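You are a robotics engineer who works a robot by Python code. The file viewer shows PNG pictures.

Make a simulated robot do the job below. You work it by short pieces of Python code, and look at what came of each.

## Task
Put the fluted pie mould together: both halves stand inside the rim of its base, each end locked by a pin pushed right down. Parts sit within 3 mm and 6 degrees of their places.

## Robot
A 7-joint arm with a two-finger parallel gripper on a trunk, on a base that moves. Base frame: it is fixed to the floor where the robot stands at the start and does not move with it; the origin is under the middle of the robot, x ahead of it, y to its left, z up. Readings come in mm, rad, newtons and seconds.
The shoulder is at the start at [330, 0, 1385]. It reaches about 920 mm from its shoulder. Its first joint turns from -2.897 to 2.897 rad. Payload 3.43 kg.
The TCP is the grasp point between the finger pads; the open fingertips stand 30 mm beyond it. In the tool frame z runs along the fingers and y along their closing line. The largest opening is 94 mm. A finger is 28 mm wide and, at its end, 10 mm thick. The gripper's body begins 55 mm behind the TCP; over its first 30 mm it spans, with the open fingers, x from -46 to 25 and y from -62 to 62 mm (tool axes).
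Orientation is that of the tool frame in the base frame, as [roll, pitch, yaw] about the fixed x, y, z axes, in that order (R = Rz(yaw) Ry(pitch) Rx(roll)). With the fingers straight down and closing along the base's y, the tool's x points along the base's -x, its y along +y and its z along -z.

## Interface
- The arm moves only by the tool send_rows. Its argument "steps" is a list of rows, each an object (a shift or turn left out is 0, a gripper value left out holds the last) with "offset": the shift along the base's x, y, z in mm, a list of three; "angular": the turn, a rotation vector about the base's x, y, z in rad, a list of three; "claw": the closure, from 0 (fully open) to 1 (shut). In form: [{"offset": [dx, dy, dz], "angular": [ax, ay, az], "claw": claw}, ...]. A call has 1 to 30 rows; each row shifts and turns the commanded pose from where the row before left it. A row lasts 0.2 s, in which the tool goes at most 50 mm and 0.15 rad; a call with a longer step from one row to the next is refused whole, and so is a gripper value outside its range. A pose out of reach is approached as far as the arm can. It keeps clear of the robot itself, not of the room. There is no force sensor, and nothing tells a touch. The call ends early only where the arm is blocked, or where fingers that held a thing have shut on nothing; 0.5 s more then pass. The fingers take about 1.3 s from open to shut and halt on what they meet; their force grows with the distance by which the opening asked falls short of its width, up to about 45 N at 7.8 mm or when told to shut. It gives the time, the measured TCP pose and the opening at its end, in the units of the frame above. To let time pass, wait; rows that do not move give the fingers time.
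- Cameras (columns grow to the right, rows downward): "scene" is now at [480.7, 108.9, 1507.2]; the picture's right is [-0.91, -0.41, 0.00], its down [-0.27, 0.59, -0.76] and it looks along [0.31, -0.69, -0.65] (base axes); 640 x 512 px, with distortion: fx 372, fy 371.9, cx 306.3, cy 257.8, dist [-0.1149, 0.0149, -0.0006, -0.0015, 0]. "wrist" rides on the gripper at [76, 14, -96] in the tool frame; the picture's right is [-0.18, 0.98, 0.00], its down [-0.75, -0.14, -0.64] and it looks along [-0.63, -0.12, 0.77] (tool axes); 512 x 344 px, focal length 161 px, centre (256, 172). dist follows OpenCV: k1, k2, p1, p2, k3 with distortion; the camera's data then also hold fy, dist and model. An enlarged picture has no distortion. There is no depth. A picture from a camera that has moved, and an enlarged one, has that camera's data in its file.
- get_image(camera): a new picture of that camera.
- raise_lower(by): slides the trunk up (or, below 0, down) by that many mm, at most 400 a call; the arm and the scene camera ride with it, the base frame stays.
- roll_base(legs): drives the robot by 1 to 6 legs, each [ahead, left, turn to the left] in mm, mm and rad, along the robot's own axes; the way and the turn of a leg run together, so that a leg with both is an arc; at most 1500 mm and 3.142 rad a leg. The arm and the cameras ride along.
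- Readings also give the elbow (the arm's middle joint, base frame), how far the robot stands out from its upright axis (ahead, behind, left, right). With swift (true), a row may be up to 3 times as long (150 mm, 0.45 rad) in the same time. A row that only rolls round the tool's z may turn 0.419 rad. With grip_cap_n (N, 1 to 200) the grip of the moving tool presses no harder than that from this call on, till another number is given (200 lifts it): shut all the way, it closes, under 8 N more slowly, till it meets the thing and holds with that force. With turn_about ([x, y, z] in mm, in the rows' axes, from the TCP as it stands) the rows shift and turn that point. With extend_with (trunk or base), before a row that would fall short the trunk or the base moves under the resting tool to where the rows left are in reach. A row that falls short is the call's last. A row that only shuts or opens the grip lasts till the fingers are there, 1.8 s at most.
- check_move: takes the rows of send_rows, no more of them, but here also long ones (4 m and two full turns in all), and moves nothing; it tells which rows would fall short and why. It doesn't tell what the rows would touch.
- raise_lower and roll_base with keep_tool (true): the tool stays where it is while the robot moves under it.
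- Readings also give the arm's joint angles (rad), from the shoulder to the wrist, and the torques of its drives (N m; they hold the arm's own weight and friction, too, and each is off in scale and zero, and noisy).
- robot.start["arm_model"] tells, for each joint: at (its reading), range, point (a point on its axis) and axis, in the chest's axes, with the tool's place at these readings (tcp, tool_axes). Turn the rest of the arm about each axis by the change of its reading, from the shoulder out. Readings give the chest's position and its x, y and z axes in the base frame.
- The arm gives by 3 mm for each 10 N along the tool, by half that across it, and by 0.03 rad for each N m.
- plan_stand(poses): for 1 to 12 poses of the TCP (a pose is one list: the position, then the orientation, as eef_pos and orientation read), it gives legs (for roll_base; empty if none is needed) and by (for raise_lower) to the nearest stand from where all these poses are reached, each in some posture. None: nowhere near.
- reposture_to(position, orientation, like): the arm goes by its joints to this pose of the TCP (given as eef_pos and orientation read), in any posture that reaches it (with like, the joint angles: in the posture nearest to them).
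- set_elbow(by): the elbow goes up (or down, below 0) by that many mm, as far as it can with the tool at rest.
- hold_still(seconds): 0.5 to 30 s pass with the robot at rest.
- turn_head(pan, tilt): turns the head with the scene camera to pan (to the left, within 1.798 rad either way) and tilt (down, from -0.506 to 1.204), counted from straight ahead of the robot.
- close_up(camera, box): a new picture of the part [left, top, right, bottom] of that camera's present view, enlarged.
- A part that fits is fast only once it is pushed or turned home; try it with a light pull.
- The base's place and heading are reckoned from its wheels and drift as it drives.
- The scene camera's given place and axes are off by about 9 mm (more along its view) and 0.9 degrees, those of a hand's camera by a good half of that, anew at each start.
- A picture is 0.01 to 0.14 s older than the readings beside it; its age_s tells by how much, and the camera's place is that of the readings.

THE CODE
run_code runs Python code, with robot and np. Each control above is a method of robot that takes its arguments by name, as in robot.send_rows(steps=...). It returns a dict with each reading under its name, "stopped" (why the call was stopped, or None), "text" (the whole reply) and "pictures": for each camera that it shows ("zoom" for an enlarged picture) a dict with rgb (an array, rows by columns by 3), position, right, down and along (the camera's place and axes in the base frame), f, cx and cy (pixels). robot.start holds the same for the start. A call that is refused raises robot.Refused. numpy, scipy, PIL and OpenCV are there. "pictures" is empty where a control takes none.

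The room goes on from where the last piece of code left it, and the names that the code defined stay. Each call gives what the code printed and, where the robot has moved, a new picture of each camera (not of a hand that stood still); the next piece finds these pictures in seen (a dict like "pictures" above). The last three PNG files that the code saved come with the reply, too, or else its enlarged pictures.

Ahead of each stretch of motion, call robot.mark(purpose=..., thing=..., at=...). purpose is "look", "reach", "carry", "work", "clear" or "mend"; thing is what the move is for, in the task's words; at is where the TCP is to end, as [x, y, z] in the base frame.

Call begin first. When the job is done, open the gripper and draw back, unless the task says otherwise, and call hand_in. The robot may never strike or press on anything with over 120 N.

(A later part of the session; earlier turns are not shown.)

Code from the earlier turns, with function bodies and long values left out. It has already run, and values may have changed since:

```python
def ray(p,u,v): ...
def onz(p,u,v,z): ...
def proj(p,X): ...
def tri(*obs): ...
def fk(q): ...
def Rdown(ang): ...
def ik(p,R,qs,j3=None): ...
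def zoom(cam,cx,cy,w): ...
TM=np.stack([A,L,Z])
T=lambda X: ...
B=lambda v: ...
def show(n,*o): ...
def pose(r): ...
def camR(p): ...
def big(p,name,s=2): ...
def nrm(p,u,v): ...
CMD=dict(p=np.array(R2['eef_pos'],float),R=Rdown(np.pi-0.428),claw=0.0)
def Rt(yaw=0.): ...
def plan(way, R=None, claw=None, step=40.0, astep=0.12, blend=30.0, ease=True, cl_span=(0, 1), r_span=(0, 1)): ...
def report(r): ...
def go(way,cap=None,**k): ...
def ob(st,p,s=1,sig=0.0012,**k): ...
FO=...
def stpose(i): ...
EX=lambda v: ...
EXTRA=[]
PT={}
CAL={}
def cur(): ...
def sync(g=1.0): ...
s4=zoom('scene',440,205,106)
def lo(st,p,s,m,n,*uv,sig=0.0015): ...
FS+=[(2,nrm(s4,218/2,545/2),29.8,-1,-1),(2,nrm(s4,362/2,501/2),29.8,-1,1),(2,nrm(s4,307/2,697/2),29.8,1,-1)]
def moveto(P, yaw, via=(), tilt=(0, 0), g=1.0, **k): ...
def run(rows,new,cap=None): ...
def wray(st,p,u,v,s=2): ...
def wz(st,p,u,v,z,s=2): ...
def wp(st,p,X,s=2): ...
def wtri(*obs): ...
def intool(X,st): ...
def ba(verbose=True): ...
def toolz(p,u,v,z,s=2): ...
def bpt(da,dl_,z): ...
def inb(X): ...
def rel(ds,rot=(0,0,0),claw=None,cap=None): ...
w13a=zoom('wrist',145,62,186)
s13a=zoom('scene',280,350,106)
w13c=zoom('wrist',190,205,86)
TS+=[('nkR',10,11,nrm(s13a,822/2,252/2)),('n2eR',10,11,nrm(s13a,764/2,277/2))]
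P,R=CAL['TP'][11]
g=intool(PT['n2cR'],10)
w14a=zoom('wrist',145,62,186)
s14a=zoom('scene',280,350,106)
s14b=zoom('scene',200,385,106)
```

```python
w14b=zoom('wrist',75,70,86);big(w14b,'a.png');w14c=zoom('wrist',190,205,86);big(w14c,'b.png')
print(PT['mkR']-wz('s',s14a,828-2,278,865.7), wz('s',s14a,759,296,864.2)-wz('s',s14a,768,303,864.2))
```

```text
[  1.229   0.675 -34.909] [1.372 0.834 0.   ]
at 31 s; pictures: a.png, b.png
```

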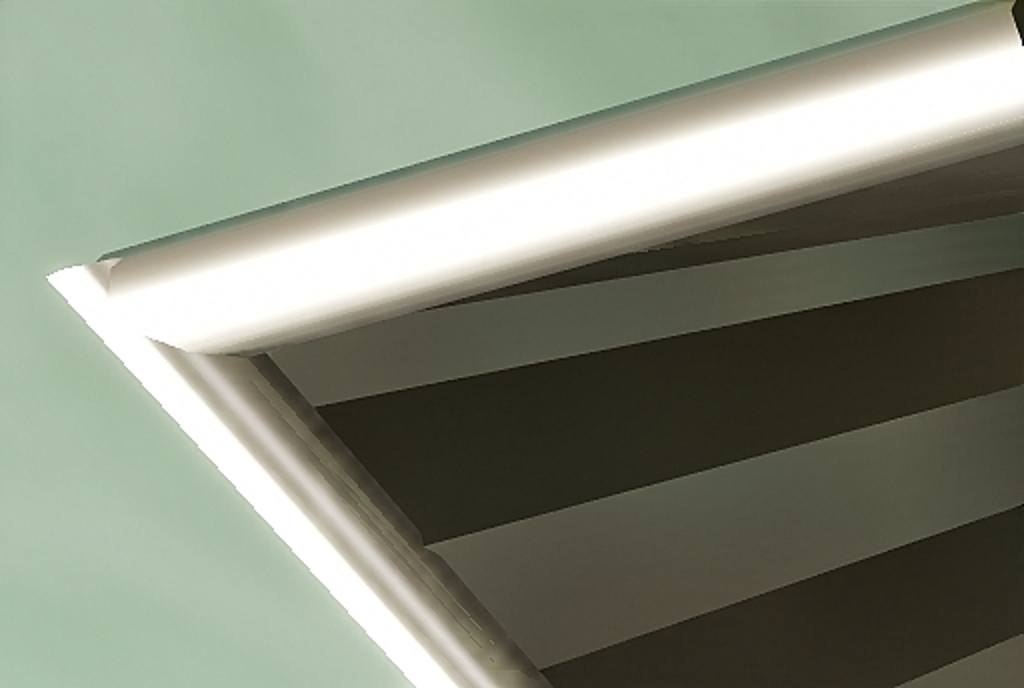

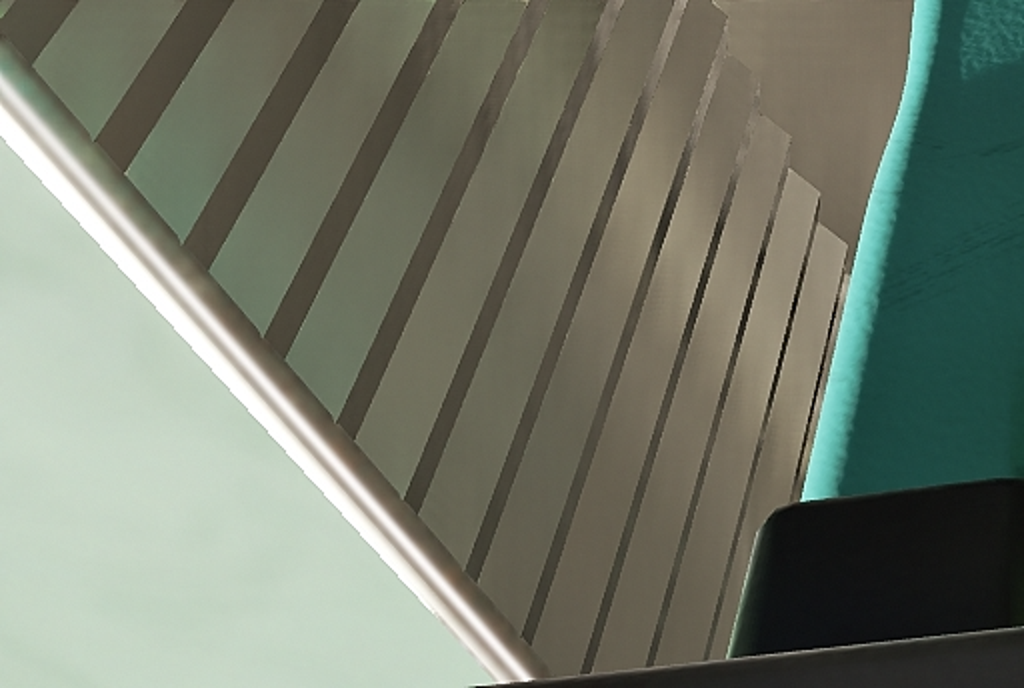

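```python
r=rel([(0.7,0.6,0.3)],rot=(0,0,0.003))
w15a=zoom('wrist',145,62,186);big(w15a,'a.png');s15a=zoom('scene',280,350,106);big(s15a,'b.png')
```

```text
# 13 stopped None width 7.2 clock 30.9
 cmd [ 871.4 -108.9  856.3] [ -2.5  -0.  -17. ]
 eef [ 870.5 -107.4  857.4] [  1.   -0.6 -21.2]
 cam [ 869.3 -108.7  857.4] [ -0.4   0.3 -18.5]
 fk  [ 869.9 -106.9  859. ] [  0.6  -2.5 -21.8]
 q [-1.611, 1.098, 2.021, 1.613, -1.038, -1.192, -1.789] tau [0.01, 14.8, -5.54, 2.87, -0.95, 0.02, 0.35] elbow [ 585.   -8. 1204.] chest [384.5, -521.7, 1386.1] [-580.0, 30.0]
at 31 s; pictures: scene, wrist, a.png, b.png
```

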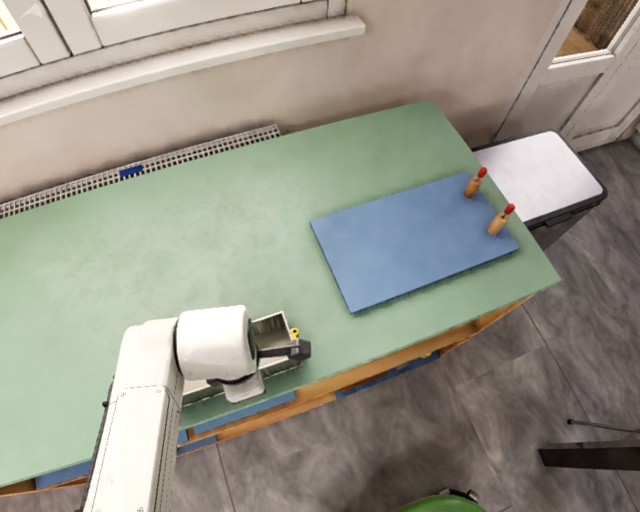

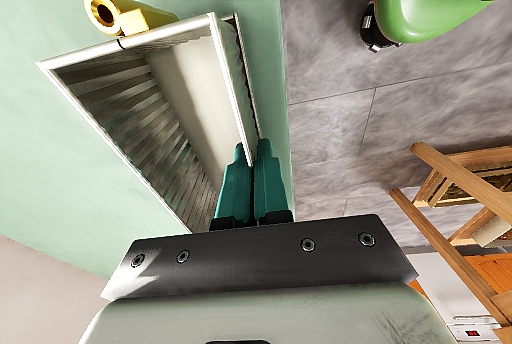

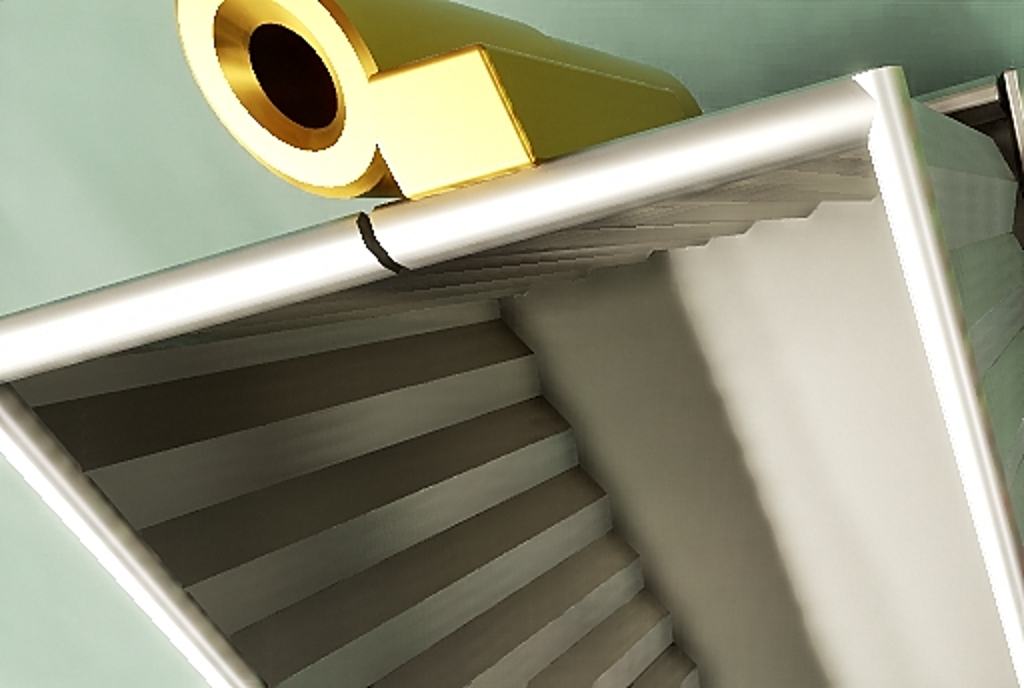

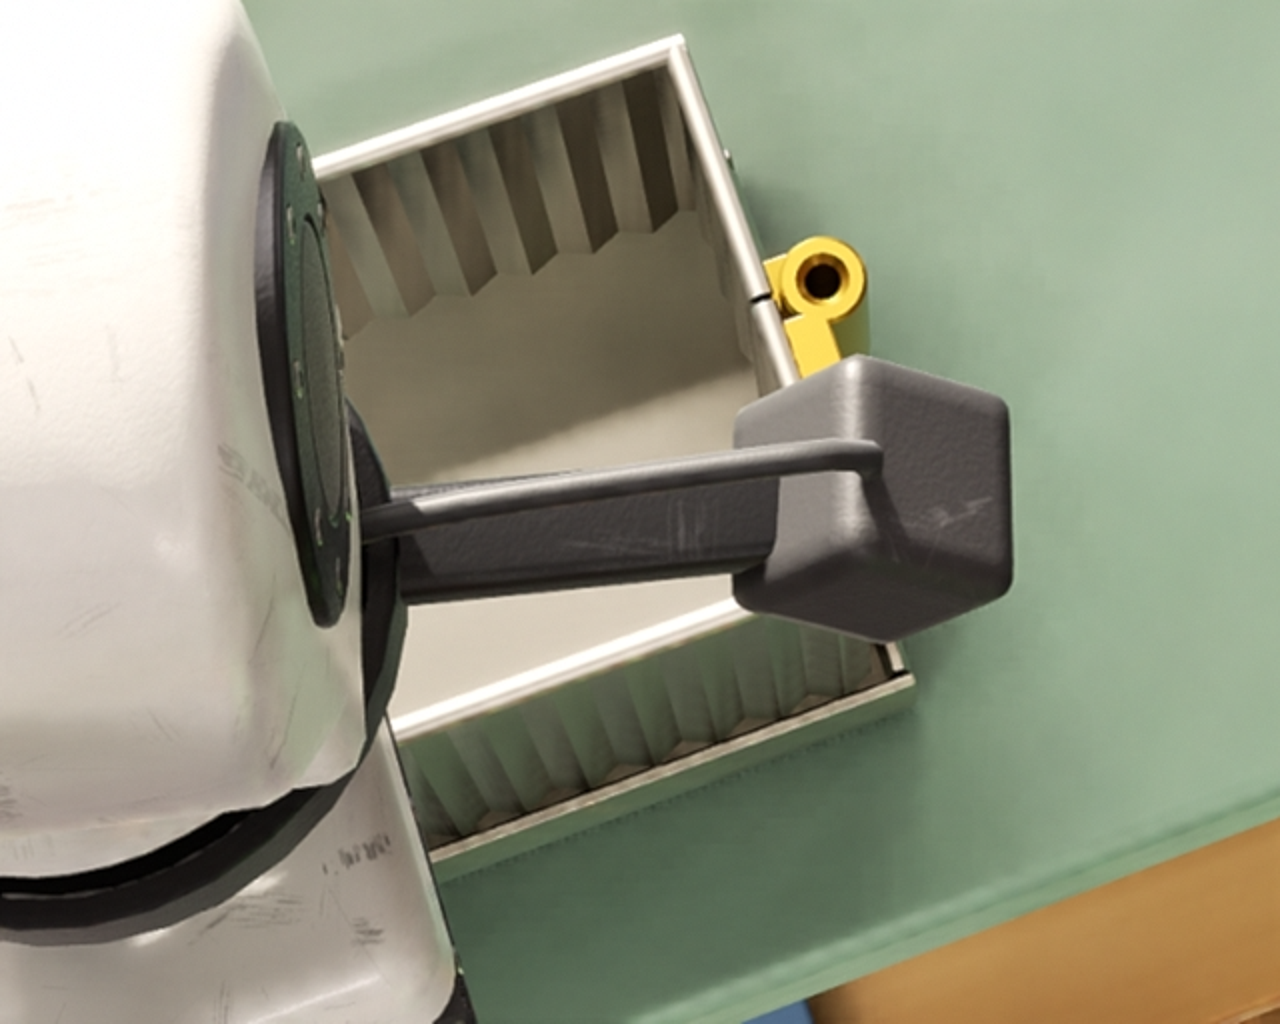

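```python
c0=T(CMD['p'])
robot.mark(purpose='clear',thing='second half of the mould (high knuckles)',at=list(B(c0+[0,0,45])))
r=robot.send_rows(steps=[dict(claw=0.66)]);CMD['claw']=0.66
robot.mark(purpose='reach',thing='first pin',at=list(B((980.8,-684.8,892))))
Rg=TM.T@EX([-0.003,0,0])@TM@Rt(-0.0)
rows,new=plan([c0+[0,0,85],(982,-685,962),(982.5,-685.5,927)],R=Rg,blend=35,step=42)
c=robot.check_move(steps=rows);print(len(rows),c['text'])
assert 'every row' in c['text']
r=run(rows,new)
w16=zoom('wrist',250,140,100);big(w16,'a.png');s16a=zoom('scene',280,350,106);big(s16a,'b.png');s16b=zoom('scene',180,385,106);big(s16b,'c.png')
```

```text
19 every row is in reach
# 14 stopped None width 31.9 clock 36.1
 cmd [ 982.5 -685.5  927. ] [-3. -0.  0.]
 eef [ 978.8 -683.7  926.7] [ 2.   3.6 -4.2]
 cam [ 977.2 -684.6  926.1] [ 3.1  5.5 -3. ]
 fk  [ 978.1 -683.3  928.3] [ 3.3  2.4 -4. ]
 q [0.012, 0.969, 1.353, 1.124, -0.941, -1.491, -2.686] tau [-0.39, 18.75, -5.23, 4.95, -0.93, -0.05, 0.14] elbow [ 869. -375. 1182.] chest [384.5, -522.0, 1386.0] [-580.0, 30.0]
at 36 s; pictures: scene, wrist, a.png, b.png, c.png
```

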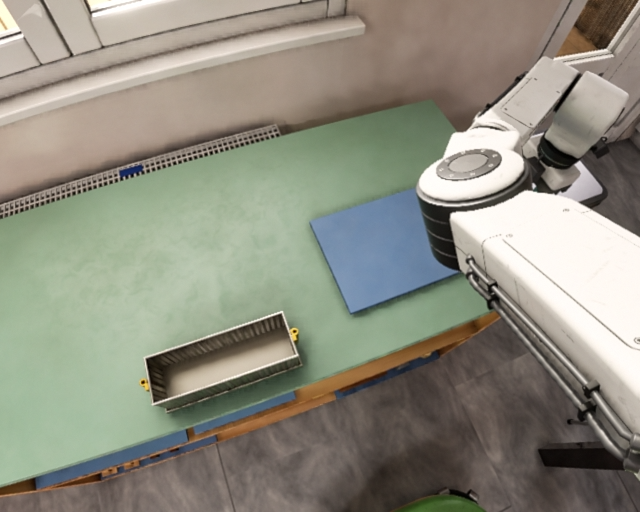

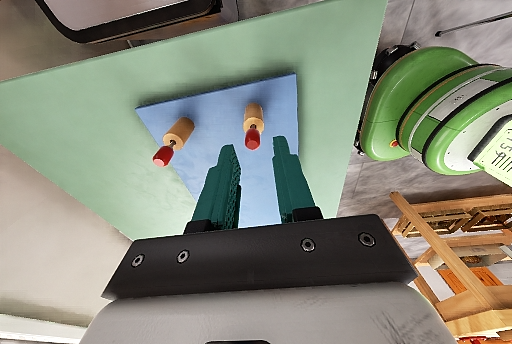

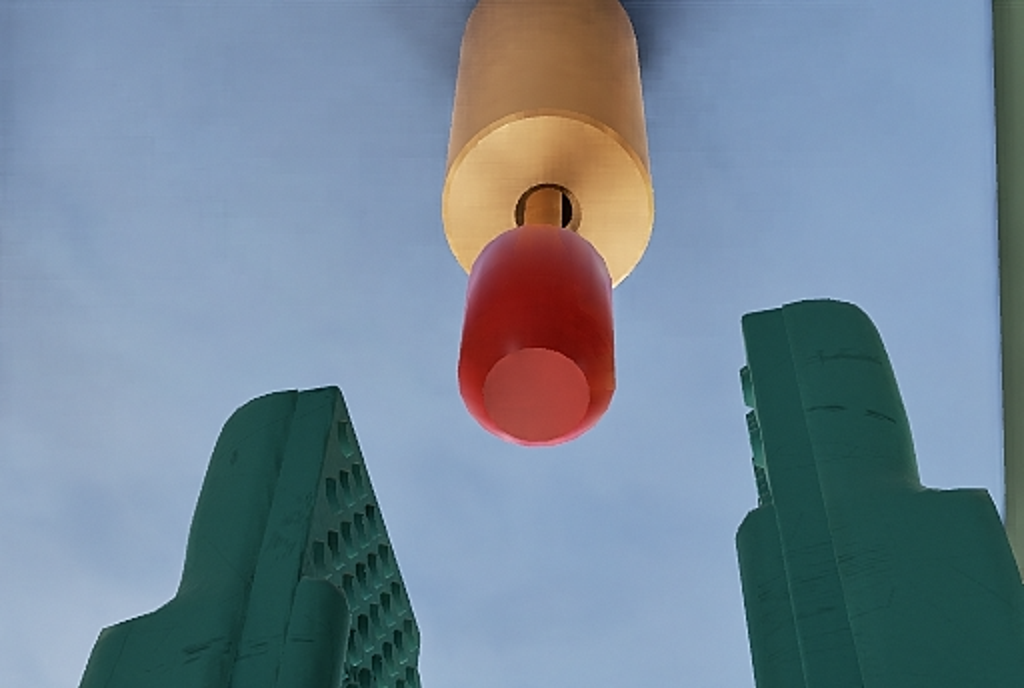

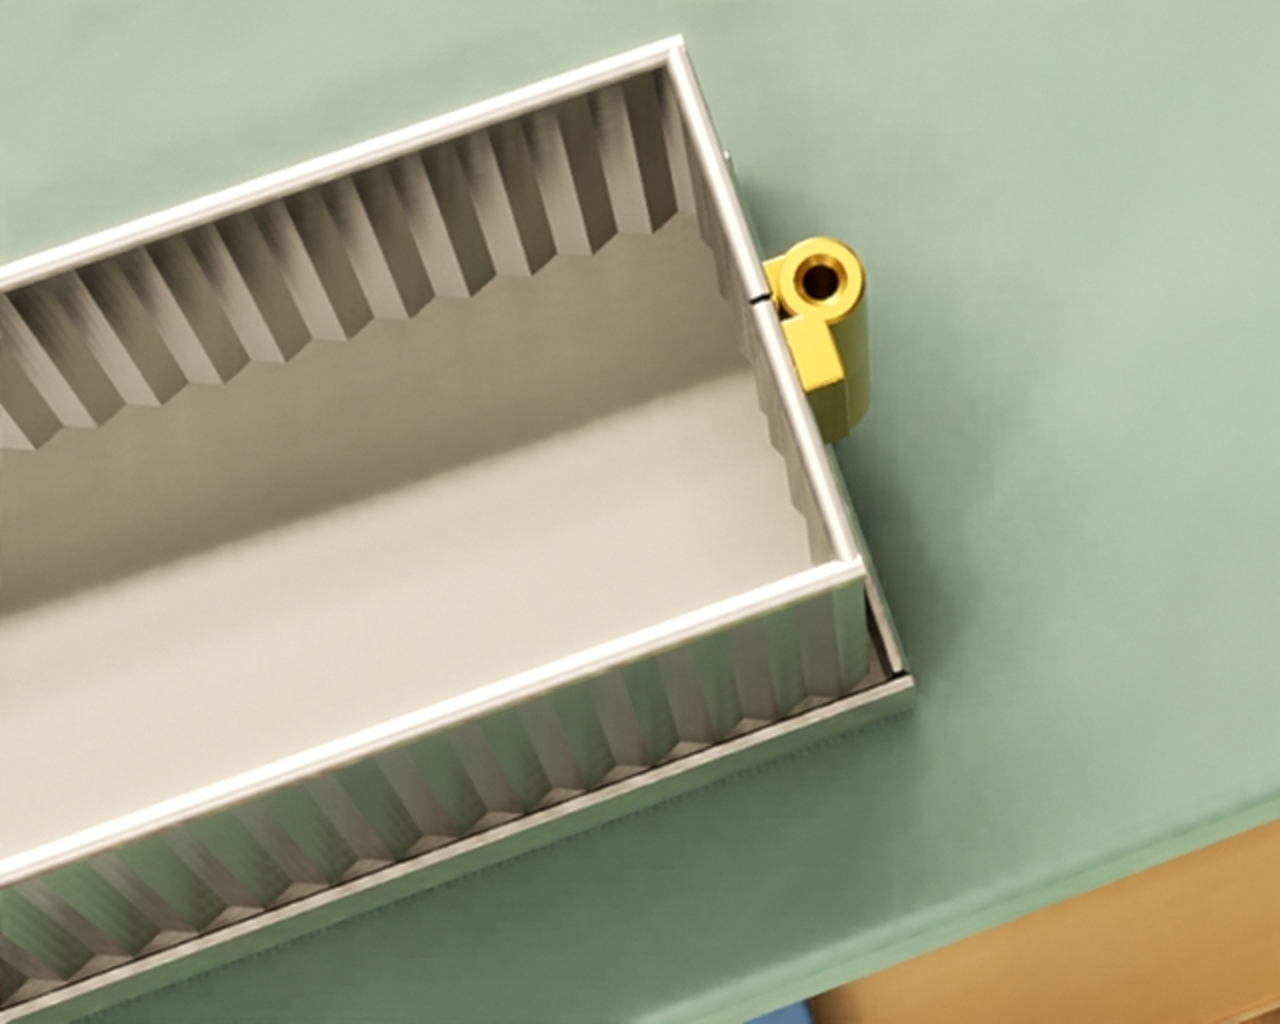

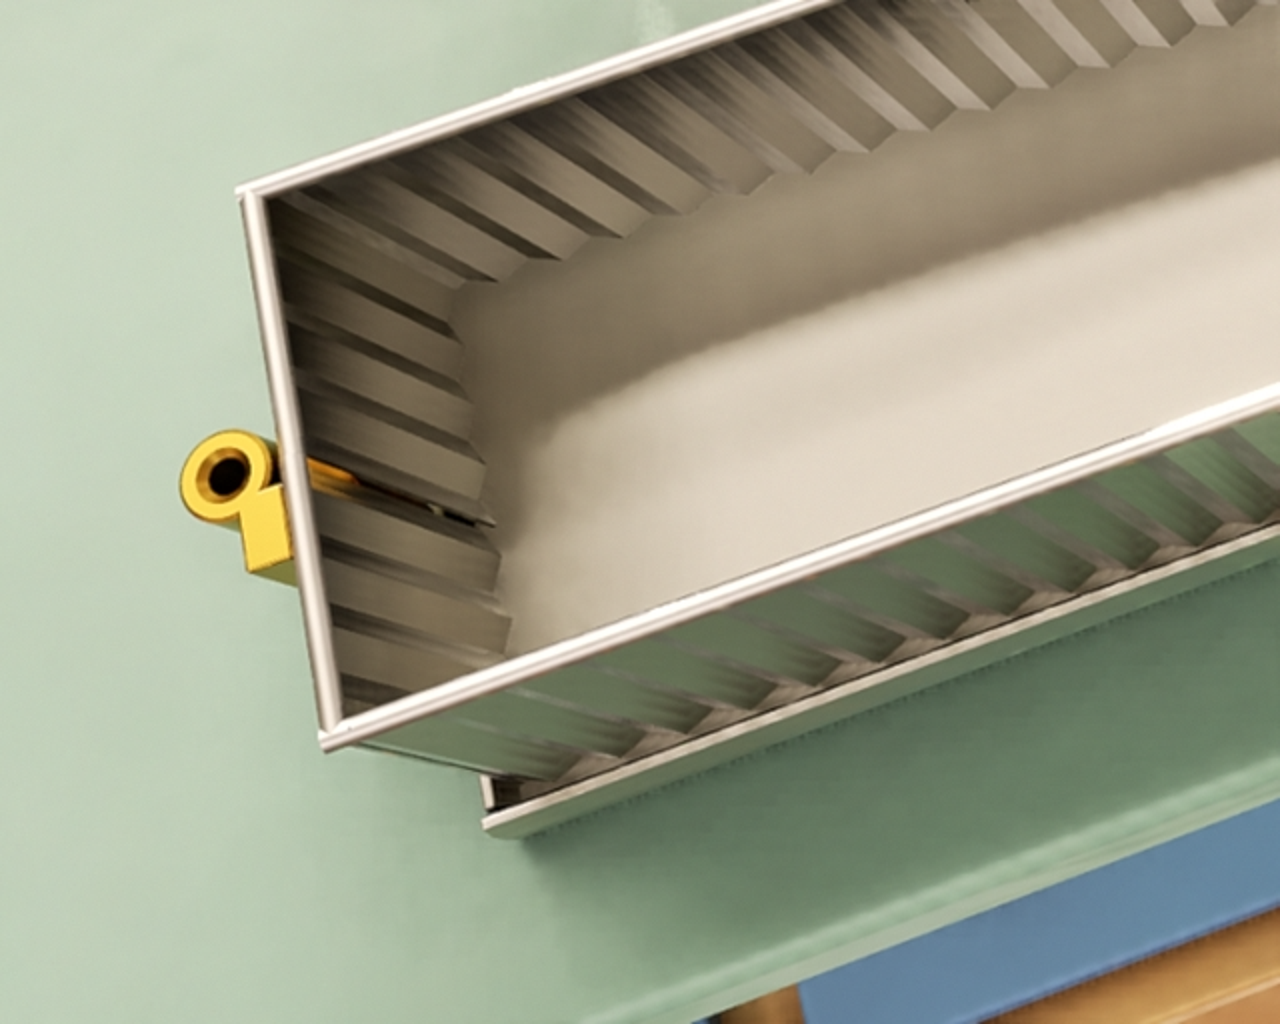

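```python
w16b=zoom('wrist',173,142,86);big(w16b,'a.png')
ob(14,w16,2,sig=0.0015,p1=(536,396),hol1=(548,213))
ob('s',s16a,2,ukR=(821,280));ob('s',s16b,2,ukL=(223,475))
EXTRA.append(lambda X:[(X['ukR'][2]-X['m1eR'][2]-1.5)/0.2,(X['ukL'][2]-X['m1eL'][2]-1.5)/0.2])
FO+=[(nrm(w16,338/2,386/2),31.9,-1,1),(nrm(w16,742/2,315/2),31.9,1,1)]
ba('pum');print(PT['hol1'],PT['hol2'])
print('head dia',np.linalg.norm(wz(14,w16,458,378,879)-wz(14,w16,616,378,879)),'shaft',np.linalg.norm(wz(14,w16,524,213,844)-wz(14,w16,562,213,844)),'hole',np.linalg.norm(wz(14,w16,515,213,844)-wz(14,w16,581,213,844)))
print('knuckle hole',np.linalg.norm(wz('s',s16a,805,282,864)-wz('s',s16a,838,282,864)),'chamfer',np.linalg.norm(wz('s',s16a,795,282,865)-wz('s',s16a,849,282,865)))
for z in (883.6,880,862,860,858,856,854,852): print(z,wp('s',s4,np.r_[PT['p2'][:2],z]).round(0))
```

```text
cost 40.4 wrist [1.572 0.732 5.178] [-4.254 -3.195  3.817] +- [0.325 0.242 0.567] [1.384 1.195 1.029] 
scene [  3.568   3.988 -11.337] [-2.353  2.843 10.431] finger [13.568  0.697 27.174]
lines [-0.6  1.2  1.1 -1.2  0.6  0.9 -1.7  0.5 -0.6  1.5  0.1 -0.1  1.3  1.1 -0.7  1.1 -1.2] fs/ts [-0.4  0.5  0.  -0.2 -0.   0.1 -0.3  0.  -0.1 -0.6  0.3  0.7  0.1 -0.1 -0.2  0.2  0.2  0.3 -0.6  0.5  0.2 -0.   0.4 -0.1  0.3 -0.3  0.1 -0.1]
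m1cL [949.2  43.7 864.2] [0.5 0.6 0.8]
m1cR [ 945.5 -194.1  864.3] [0.4 0.4 0.8]
m1eL [910.   44.3 864.3] [0.6 0.7 0.8]
m1eR [ 907.  -193.5  864.3] [0.3 0.4 0.8]
mkL [910.2  52.8 830.9] [0.6 0.7 0.9]
mkR [ 906.9 -202.3  830.9] [0.6 0.5 0.9]
p1 [ 980.7 -684.8  884.4] [0.4 0.4 0.8]
p2 [1079.  -683.1  884.5] [0.5 0.4 0.8]
ukL [910.9  52.5 865.8] [0.6 0.7 0.8]
ukR [ 905.8 -202.2  865.8] [0.6 0.6 0.8]
st 10 [-0.21 -0.02 -0.23] [ 0.4  0.1 -0.2] [ 863.8 -105.4  873.9] [  0.1  -0.6 -14.1]
st 11 [0.16 0.16 0.24] [ 0.1 -0.1 -0.1] [ 868.6 -108.1  871. ] [ -1.   -0.2 -13.8]
st 14 [-0.1  -0.05 -0.1 ] [ 0.1  0.  -0. ] [ 977.9 -683.9  926.7] [ 2.8  3.9 -3.7]
[ 979.901 -684.098  844.291] [1079.759 -683.844  844.351]
head dia 15.252516277286736 shaft 4.278881329725237 hole 7.432115893971243
knuckle hole 4.5863815428452765 chamfer 7.492476309044229
883.6 [[1164.   97.]]
880 [[1155.  111.]]
862 [[1111.  177.]]
860 [[1106.  184.]]
858 [[1101.  191.]]
856 [[1096.  198.]]
854 [[1092.  205.]]
852 [[1087.  213.]]
at 36 s; pictures: a.png
```

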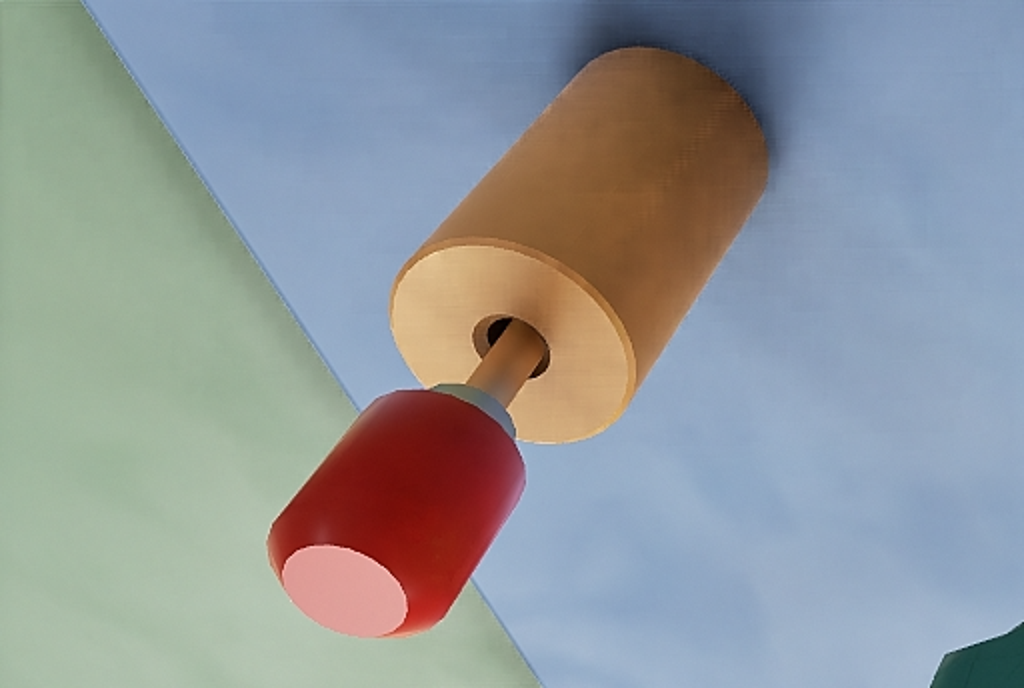

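```python
ob(14,w16b,2,sig=0.0015,p2=(345,591),hol2=(511,346))
rows,new=moveto((980.2,-684.8,892),-0.004,tilt=(0.005,0.0),step=20,g=0.85)
rows.append(dict(claw=1.0));new['claw']=1.0
r=run(rows,new)
w17=zoom('wrist',252,135,100);big(w17,'a.png');w17b=zoom('wrist',165,160,86);big(w17b,'b.png')
```

```text
# 15 stopped None width 13.4 clock 38.2
 cmd [ 984.1 -686.2  892.3] [ 0.  -3.3 -0.8]
 eef [ 980.8 -685.2  892.7] [-0.  -2.6 -6.2]
 cam [ 979.5 -684.   891.1] [ 1.3 -2.1 -3.4]
 fk  [ 981.  -683.5  893.3] [-0.5 -4.8 -5.3]
 q [0.04, 0.929, 1.344, 1.035, -0.906, -1.417, -2.641] tau [0.41, 19.76, -5.03, 4.29, -0.98, -0.05, 0.23] elbow [ 854. -385. 1171.] chest [384.6, -521.9, 1386.0] [-580.0, 30.0]
at 38 s; pictures: scene, wrist, a.png, b.png
```

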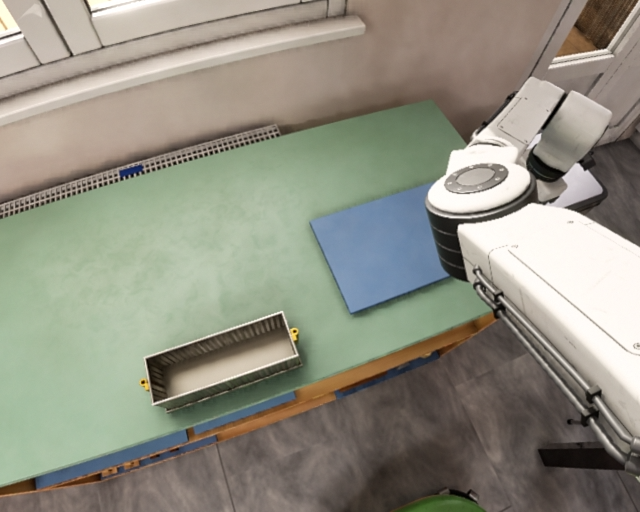

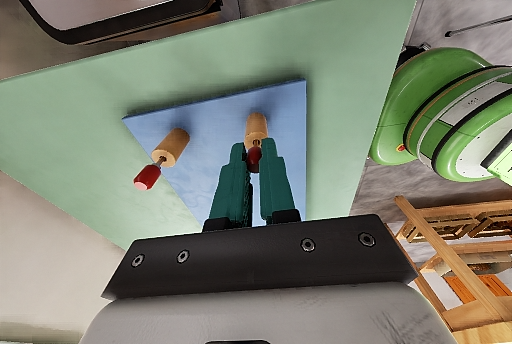

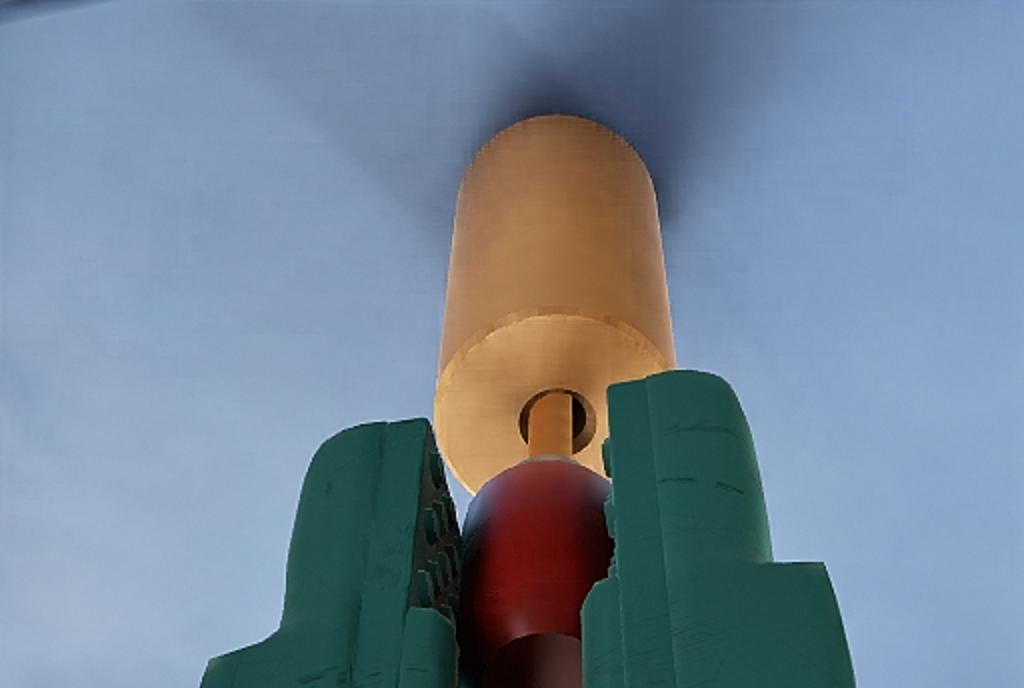

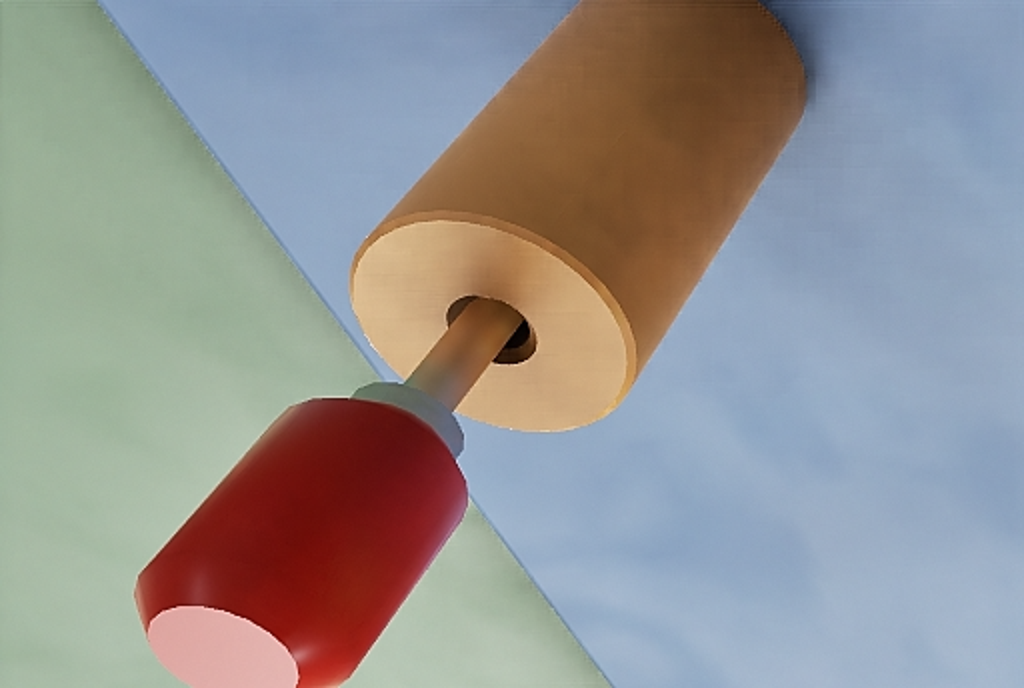

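```python
ob(15,w17,2,sig=0.0015,hol1=(557,422));ob(15,w17b,2,sig=0.0015,hol2=(491,329))
c0=T(CMD['p'])
robot.mark(purpose='carry',thing='first pin',at=list(B((910.9,52.5,972))))
Rg=TM.T@EX([-0.003,0,0])@TM@Rt(-0.004)
rows,new=plan([c0+[-1,0.5,100],(912.5,20,1000),(912.5,50.5,984)],R=Rg,blend=32,step=42)
c=robot.check_move(steps=rows);print(len(rows),c['text'],[T(x['offset']).round(1) for x in rows[:5]])
assert 'every row' in c['text']
r=run(rows,new)
w18=zoom('wrist',252,125,86);big(w18,'a.png');s18=zoom('scene',130,375,106);big(s18,'b.png')
```

```text
22 every row is in reach [array([-0.1,  0.1, 14.5]), array([-0.3,  0.1, 29. ]), array([-0.7,  3.2, 41. ]), array([-3.7, 35.1, 15.9]), array([-4.1, 41.2,  0.5])]
# 16 stopped None width 13.4 clock 43.7
 cmd [912.5  50.5 984. ] [-3. -0. -4.]
 eef [913.6  53.  986.5] [ 0.   2.6 -4.2]
 cam [911.5  51.9 986.1] [ 0.1  5.2 -6.4]
 fk  [912.9  52.3 987.1] [-0.   2.8 -6.3]
 q [-1.609, 1.22, 1.66, 1.353, -1.243, -1.417, -1.374] tau [0.2, 19.47, -6.94, 2.19, -1.05, -0.25, 0.2] elbow [ 589.   18. 1258.] chest [384.6, -521.6, 1385.9] [-580.0, 30.0]
at 44 s; pictures: scene, wrist, a.png, b.png
```

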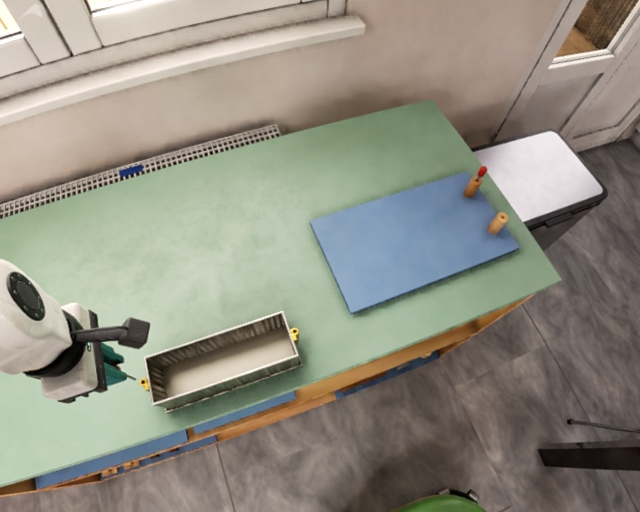

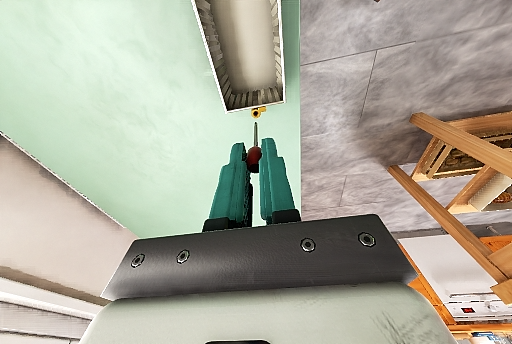

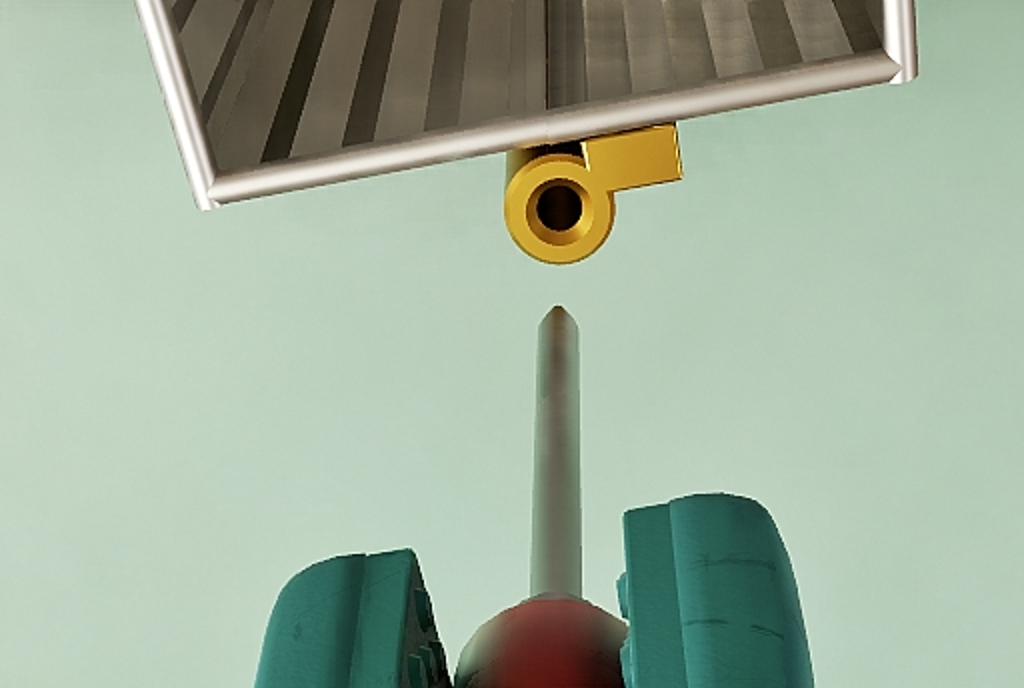

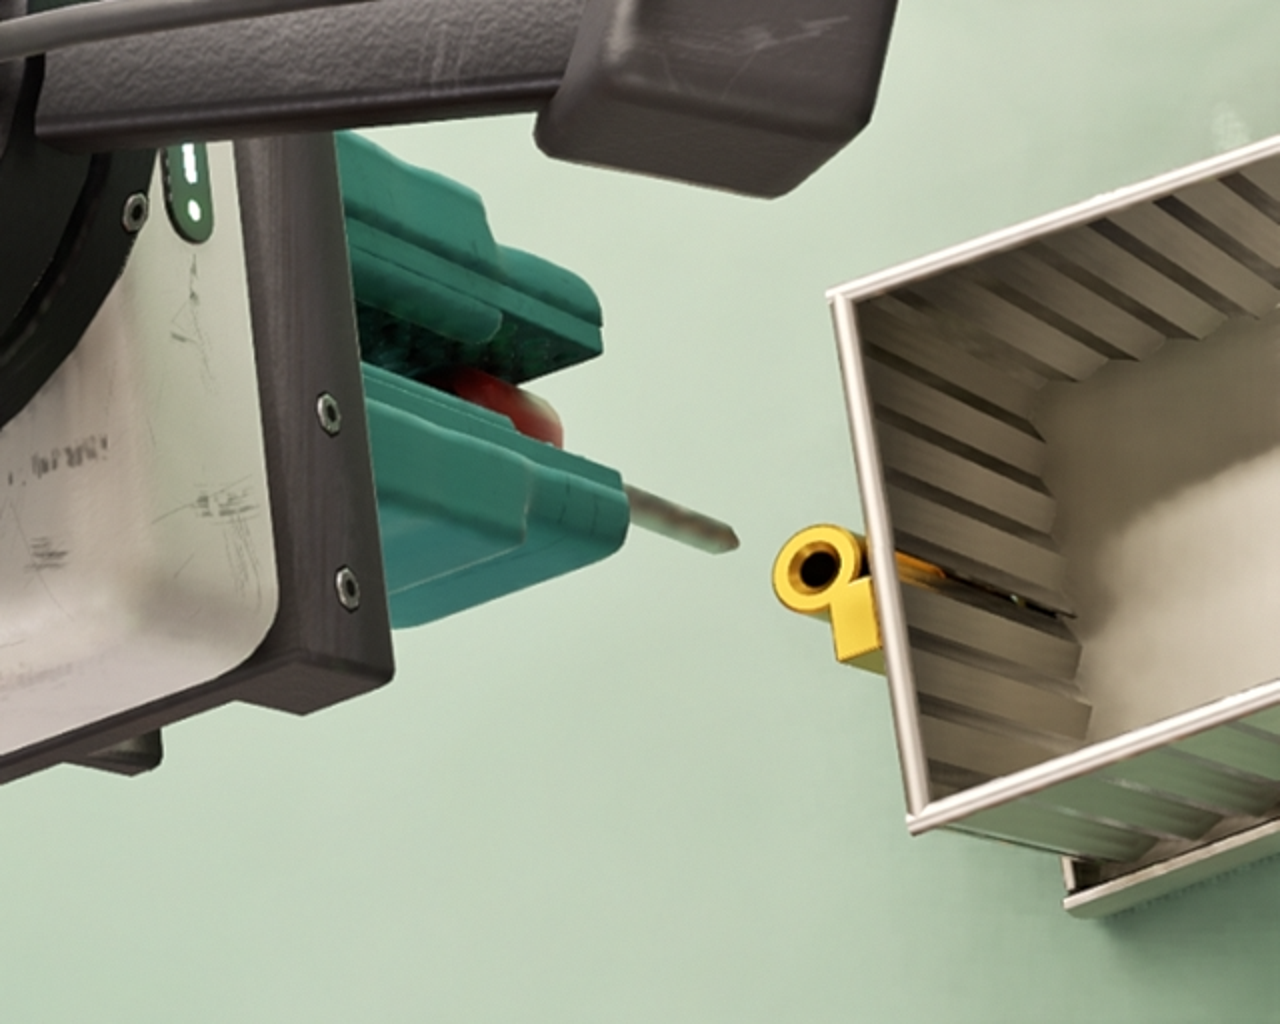

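```python
ob(16,w18,2,sig=0.001,ukL=(559,211),t1=(558,311));ob('s',s18,2,ukL=(815,568),t1=(734,543))
FS+=[(16,nrm(s18,602/2,353/2),13.4,-1,1),(16,nrm(s18,621/2,472/2),13.4,1,1)]
ba('put')
P,R=CAL['TP'][16]
print('tip in tool',intool(PT['t1'],16),'hole',intool(PT['ukL'],16),PT['ukL']-PT['t1'])
for z in (94,96,98,100,102): print(z,toolz(w18,558,311,z))
print('head top in tool at the grasp',intool(PT['p1'],15),'holder',intool(PT['hol1'],15))
print('shaft',toolz(w18,556,590,44),toolz(w18,558.5,335,90))
print('top face edge',toolz(w17,545,632,8.0))
```

```text
cost 42.5 wrist [1.584 0.764 5.083] [-4.225 -3.097  3.967] +- [0.322 0.236 0.547] [1.308 1.14  0.969] 
scene [  3.849   4.271 -11.845] [-3.012  2.823 10.024] finger [13.545  0.733 27.174]
lines [-0.6  1.2  1.1 -1.2  0.6  0.9 -1.7  0.5 -0.7  1.4  0.2 -0.1  1.3  1.2 -0.7  1.1 -1.2] fs/ts [-0.5  0.5 -0.1 -0.2 -0.   0.2  0.3  0.2 -0.3 -0.3 -0.3  0.1 -0.  -0.6  0.3  0.7  0.1 -0.  -0.2  0.2  0.1  0.3 -0.6  0.5  0.2  0.   0.3 -0.   0.3 -0.3  0.  -0. ]
p1 [ 980.7 -684.7  884.6] [0.3 0.4 0.7]
p2 [1078.9 -683.1  884.7] [0.4 0.4 0.7]
t1 [911.8  53.3 889.4] [0.5 1.  2.3]
ukL [911.2  51.9 865.7] [0.4 0.5 0.8]
ukR [ 905.9 -202.4  865.7] [0.5 0.5 0.8]
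st 14 [-0.12  0.02  0.05] [ 0.1 -0.1  0.1] [ 977.9 -683.8  926.8] [ 2.9  3.8 -3.6]
st 15 [ 0.02 -0.09 -0.07] [-0.  -0.   0.1] [ 980.5 -684.3  892.1] [ 0.3 -3.2 -4.9]
st 16 [-0.23  0.39  0.12] [ 0.2  0.1 -0. ] [912.4  52.8 986.5] [ 0.2  3.6 -5.6]
tip in tool [-0.473  0.288 97.074] hole [  0.934   0.782 120.808] [ -0.588  -1.4   -23.733]
94 [ 0.823  0.529 94.   ]
96 [-0.007  0.375 96.   ]
98 [-0.837  0.221 98.   ]
100 [ -1.668   0.067 100.   ]
102 [ -2.498  -0.087 102.   ]
head top in tool at the grasp [ 0.457 -0.232  7.455] holder [-0.344  0.714 47.726]
shaft [-1.438 -0.215 44.   ] [ 0.054  0.42  90.   ]
top face edge [4.353 0.481 8.   ]
at 44 s; pictures: none, as the robot has not moved
```

```python
r=rel([(0,-0.5,-6),(0.2,-0.5,-10),(0,0,-5)],rot=(-0.002,-0.002,0))
w19=zoom('wrist',252,125,86);big(w19,'a.png');s19=zoom('scene',130,375,106);big(s19,'b.png')
```

```text
# 17 stopped None width 13.4 clock 44.6
 cmd [912.7  49.5 963. ] [-5. -2. -4.]
 eef [912.8  50.4 965.1] [ 2.   2.6 -4.2]
 cam [912.2  49.1 965.1] [ 2.9  4.6 -4.4]
 fk  [912.7  51.1 966.4] [ 0.5  1.5 -6.4]
 q [-1.604, 1.187, 1.67, 1.325, -1.216, -1.391, -1.361] tau [-0.08, 19.06, -6.89, 2.87, -0.92, -0.05, 0.15] elbow [ 594.   12. 1241.] chest [384.6, -521.6, 1385.8] [-580.0, 30.0]
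at 45 s; pictures: scene, wrist, a.png, b.png
```

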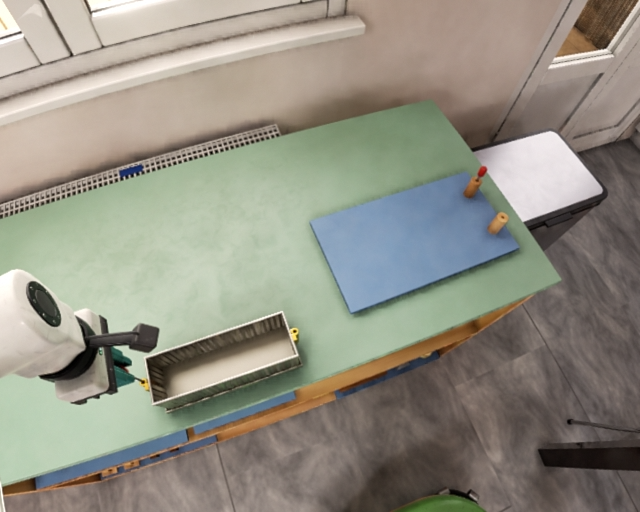

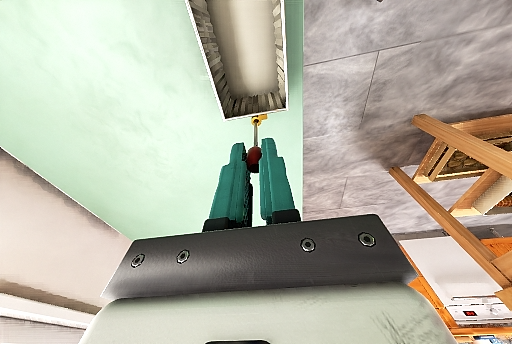

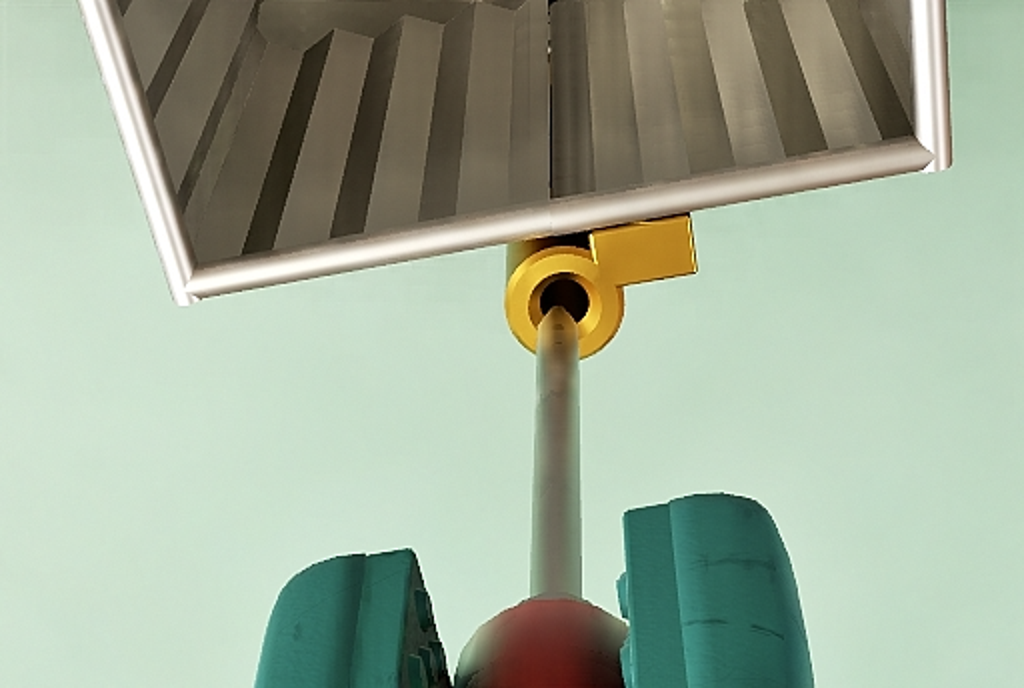

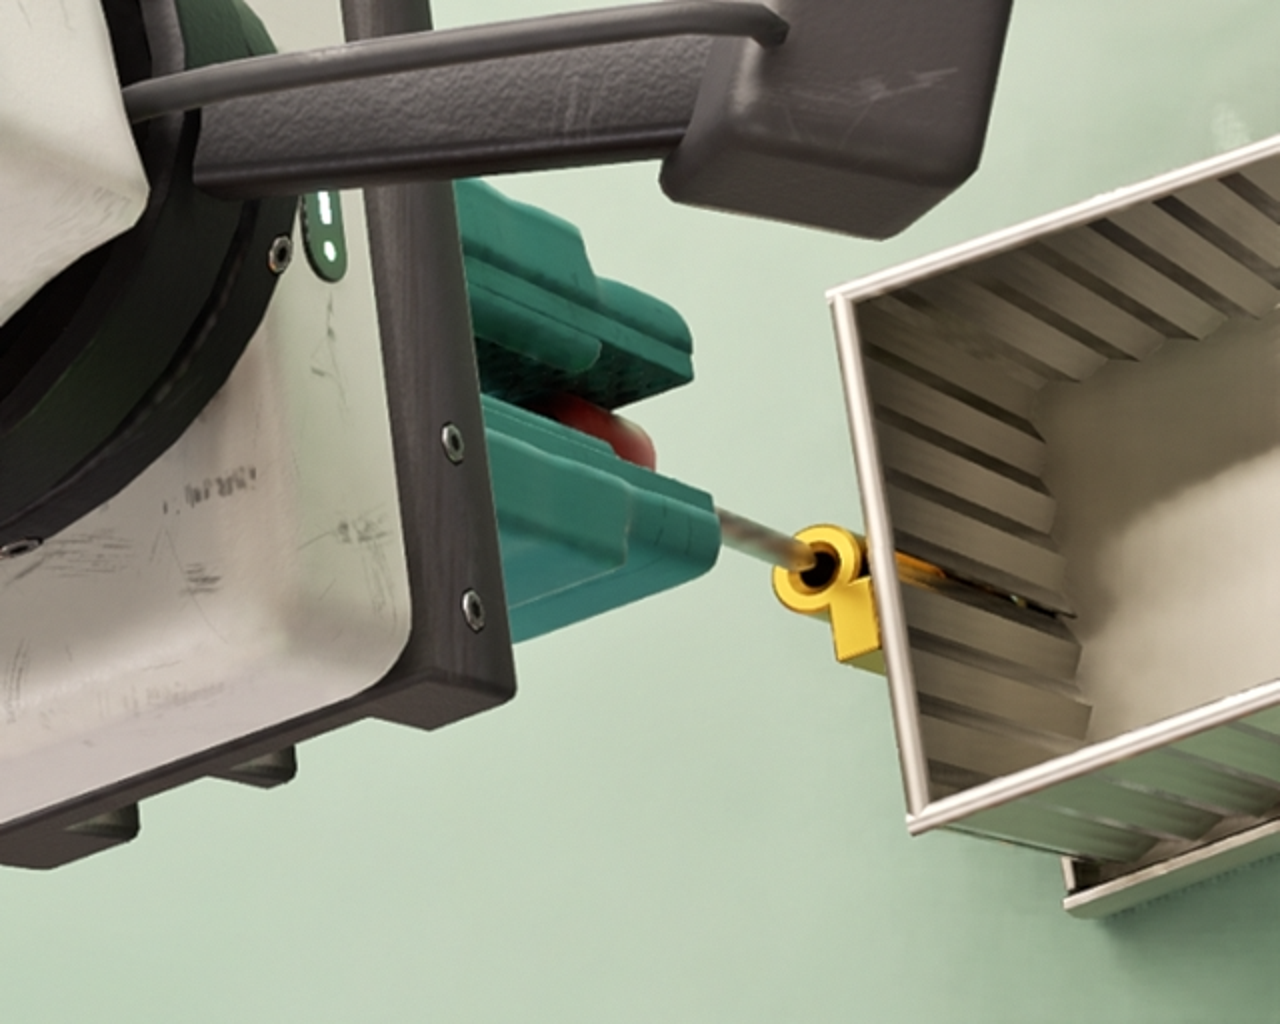

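```python
tip=intool(PT['t1'],16)
P,R=stpose(17);h=toolz(w19,564,303,P[2]-PT['ukL'][2]);d=R@(h-tip);print(h,tip,d)
robot.mark(purpose='work',thing='first pin',at=list(B((911,52,901))))
r=rel([(d[0]*0.9,d[1]*0.7,-2),(0,0,-5),(0,0,-8),(-0.1,0,-9),(-0.1,0,-8),(0,0,-6),(0,0,-6),(0,0,-5)])
w20=zoom('wrist',252,135,100);big(w20,'a.png');s20=zoom('scene',140,375,106);big(s20,'b.png')
```

```text
[-0.807  0.862 99.667] [-0.473  0.288 97.074] [-0.58   0.341 -2.591]
# 18 stopped None width 13.4 clock 46.5
 cmd [912.   49.7 914. ] [-5. -2. -4.]
 eef [912.9  50.7 916.7] [ 3.   5.6 -4.2]
 cam [911.4  50.3 915. ] [ 2.7  7.5 -5. ]
 fk  [913.   50.8 916.2] [ 1.5  5.4 -5.8]
 q [-1.574, 1.124, 1.705, 1.223, -1.18, -1.312, -1.321] tau [0.61, 18.76, -6.31, 2.92, -1.01, 0.14, 0.18] elbow [ 600.    2. 1220.] chest [384.6, -521.6, 1385.6] [-580.0, 30.0]
at 47 s; pictures: scene, wrist, a.png, b.png
```

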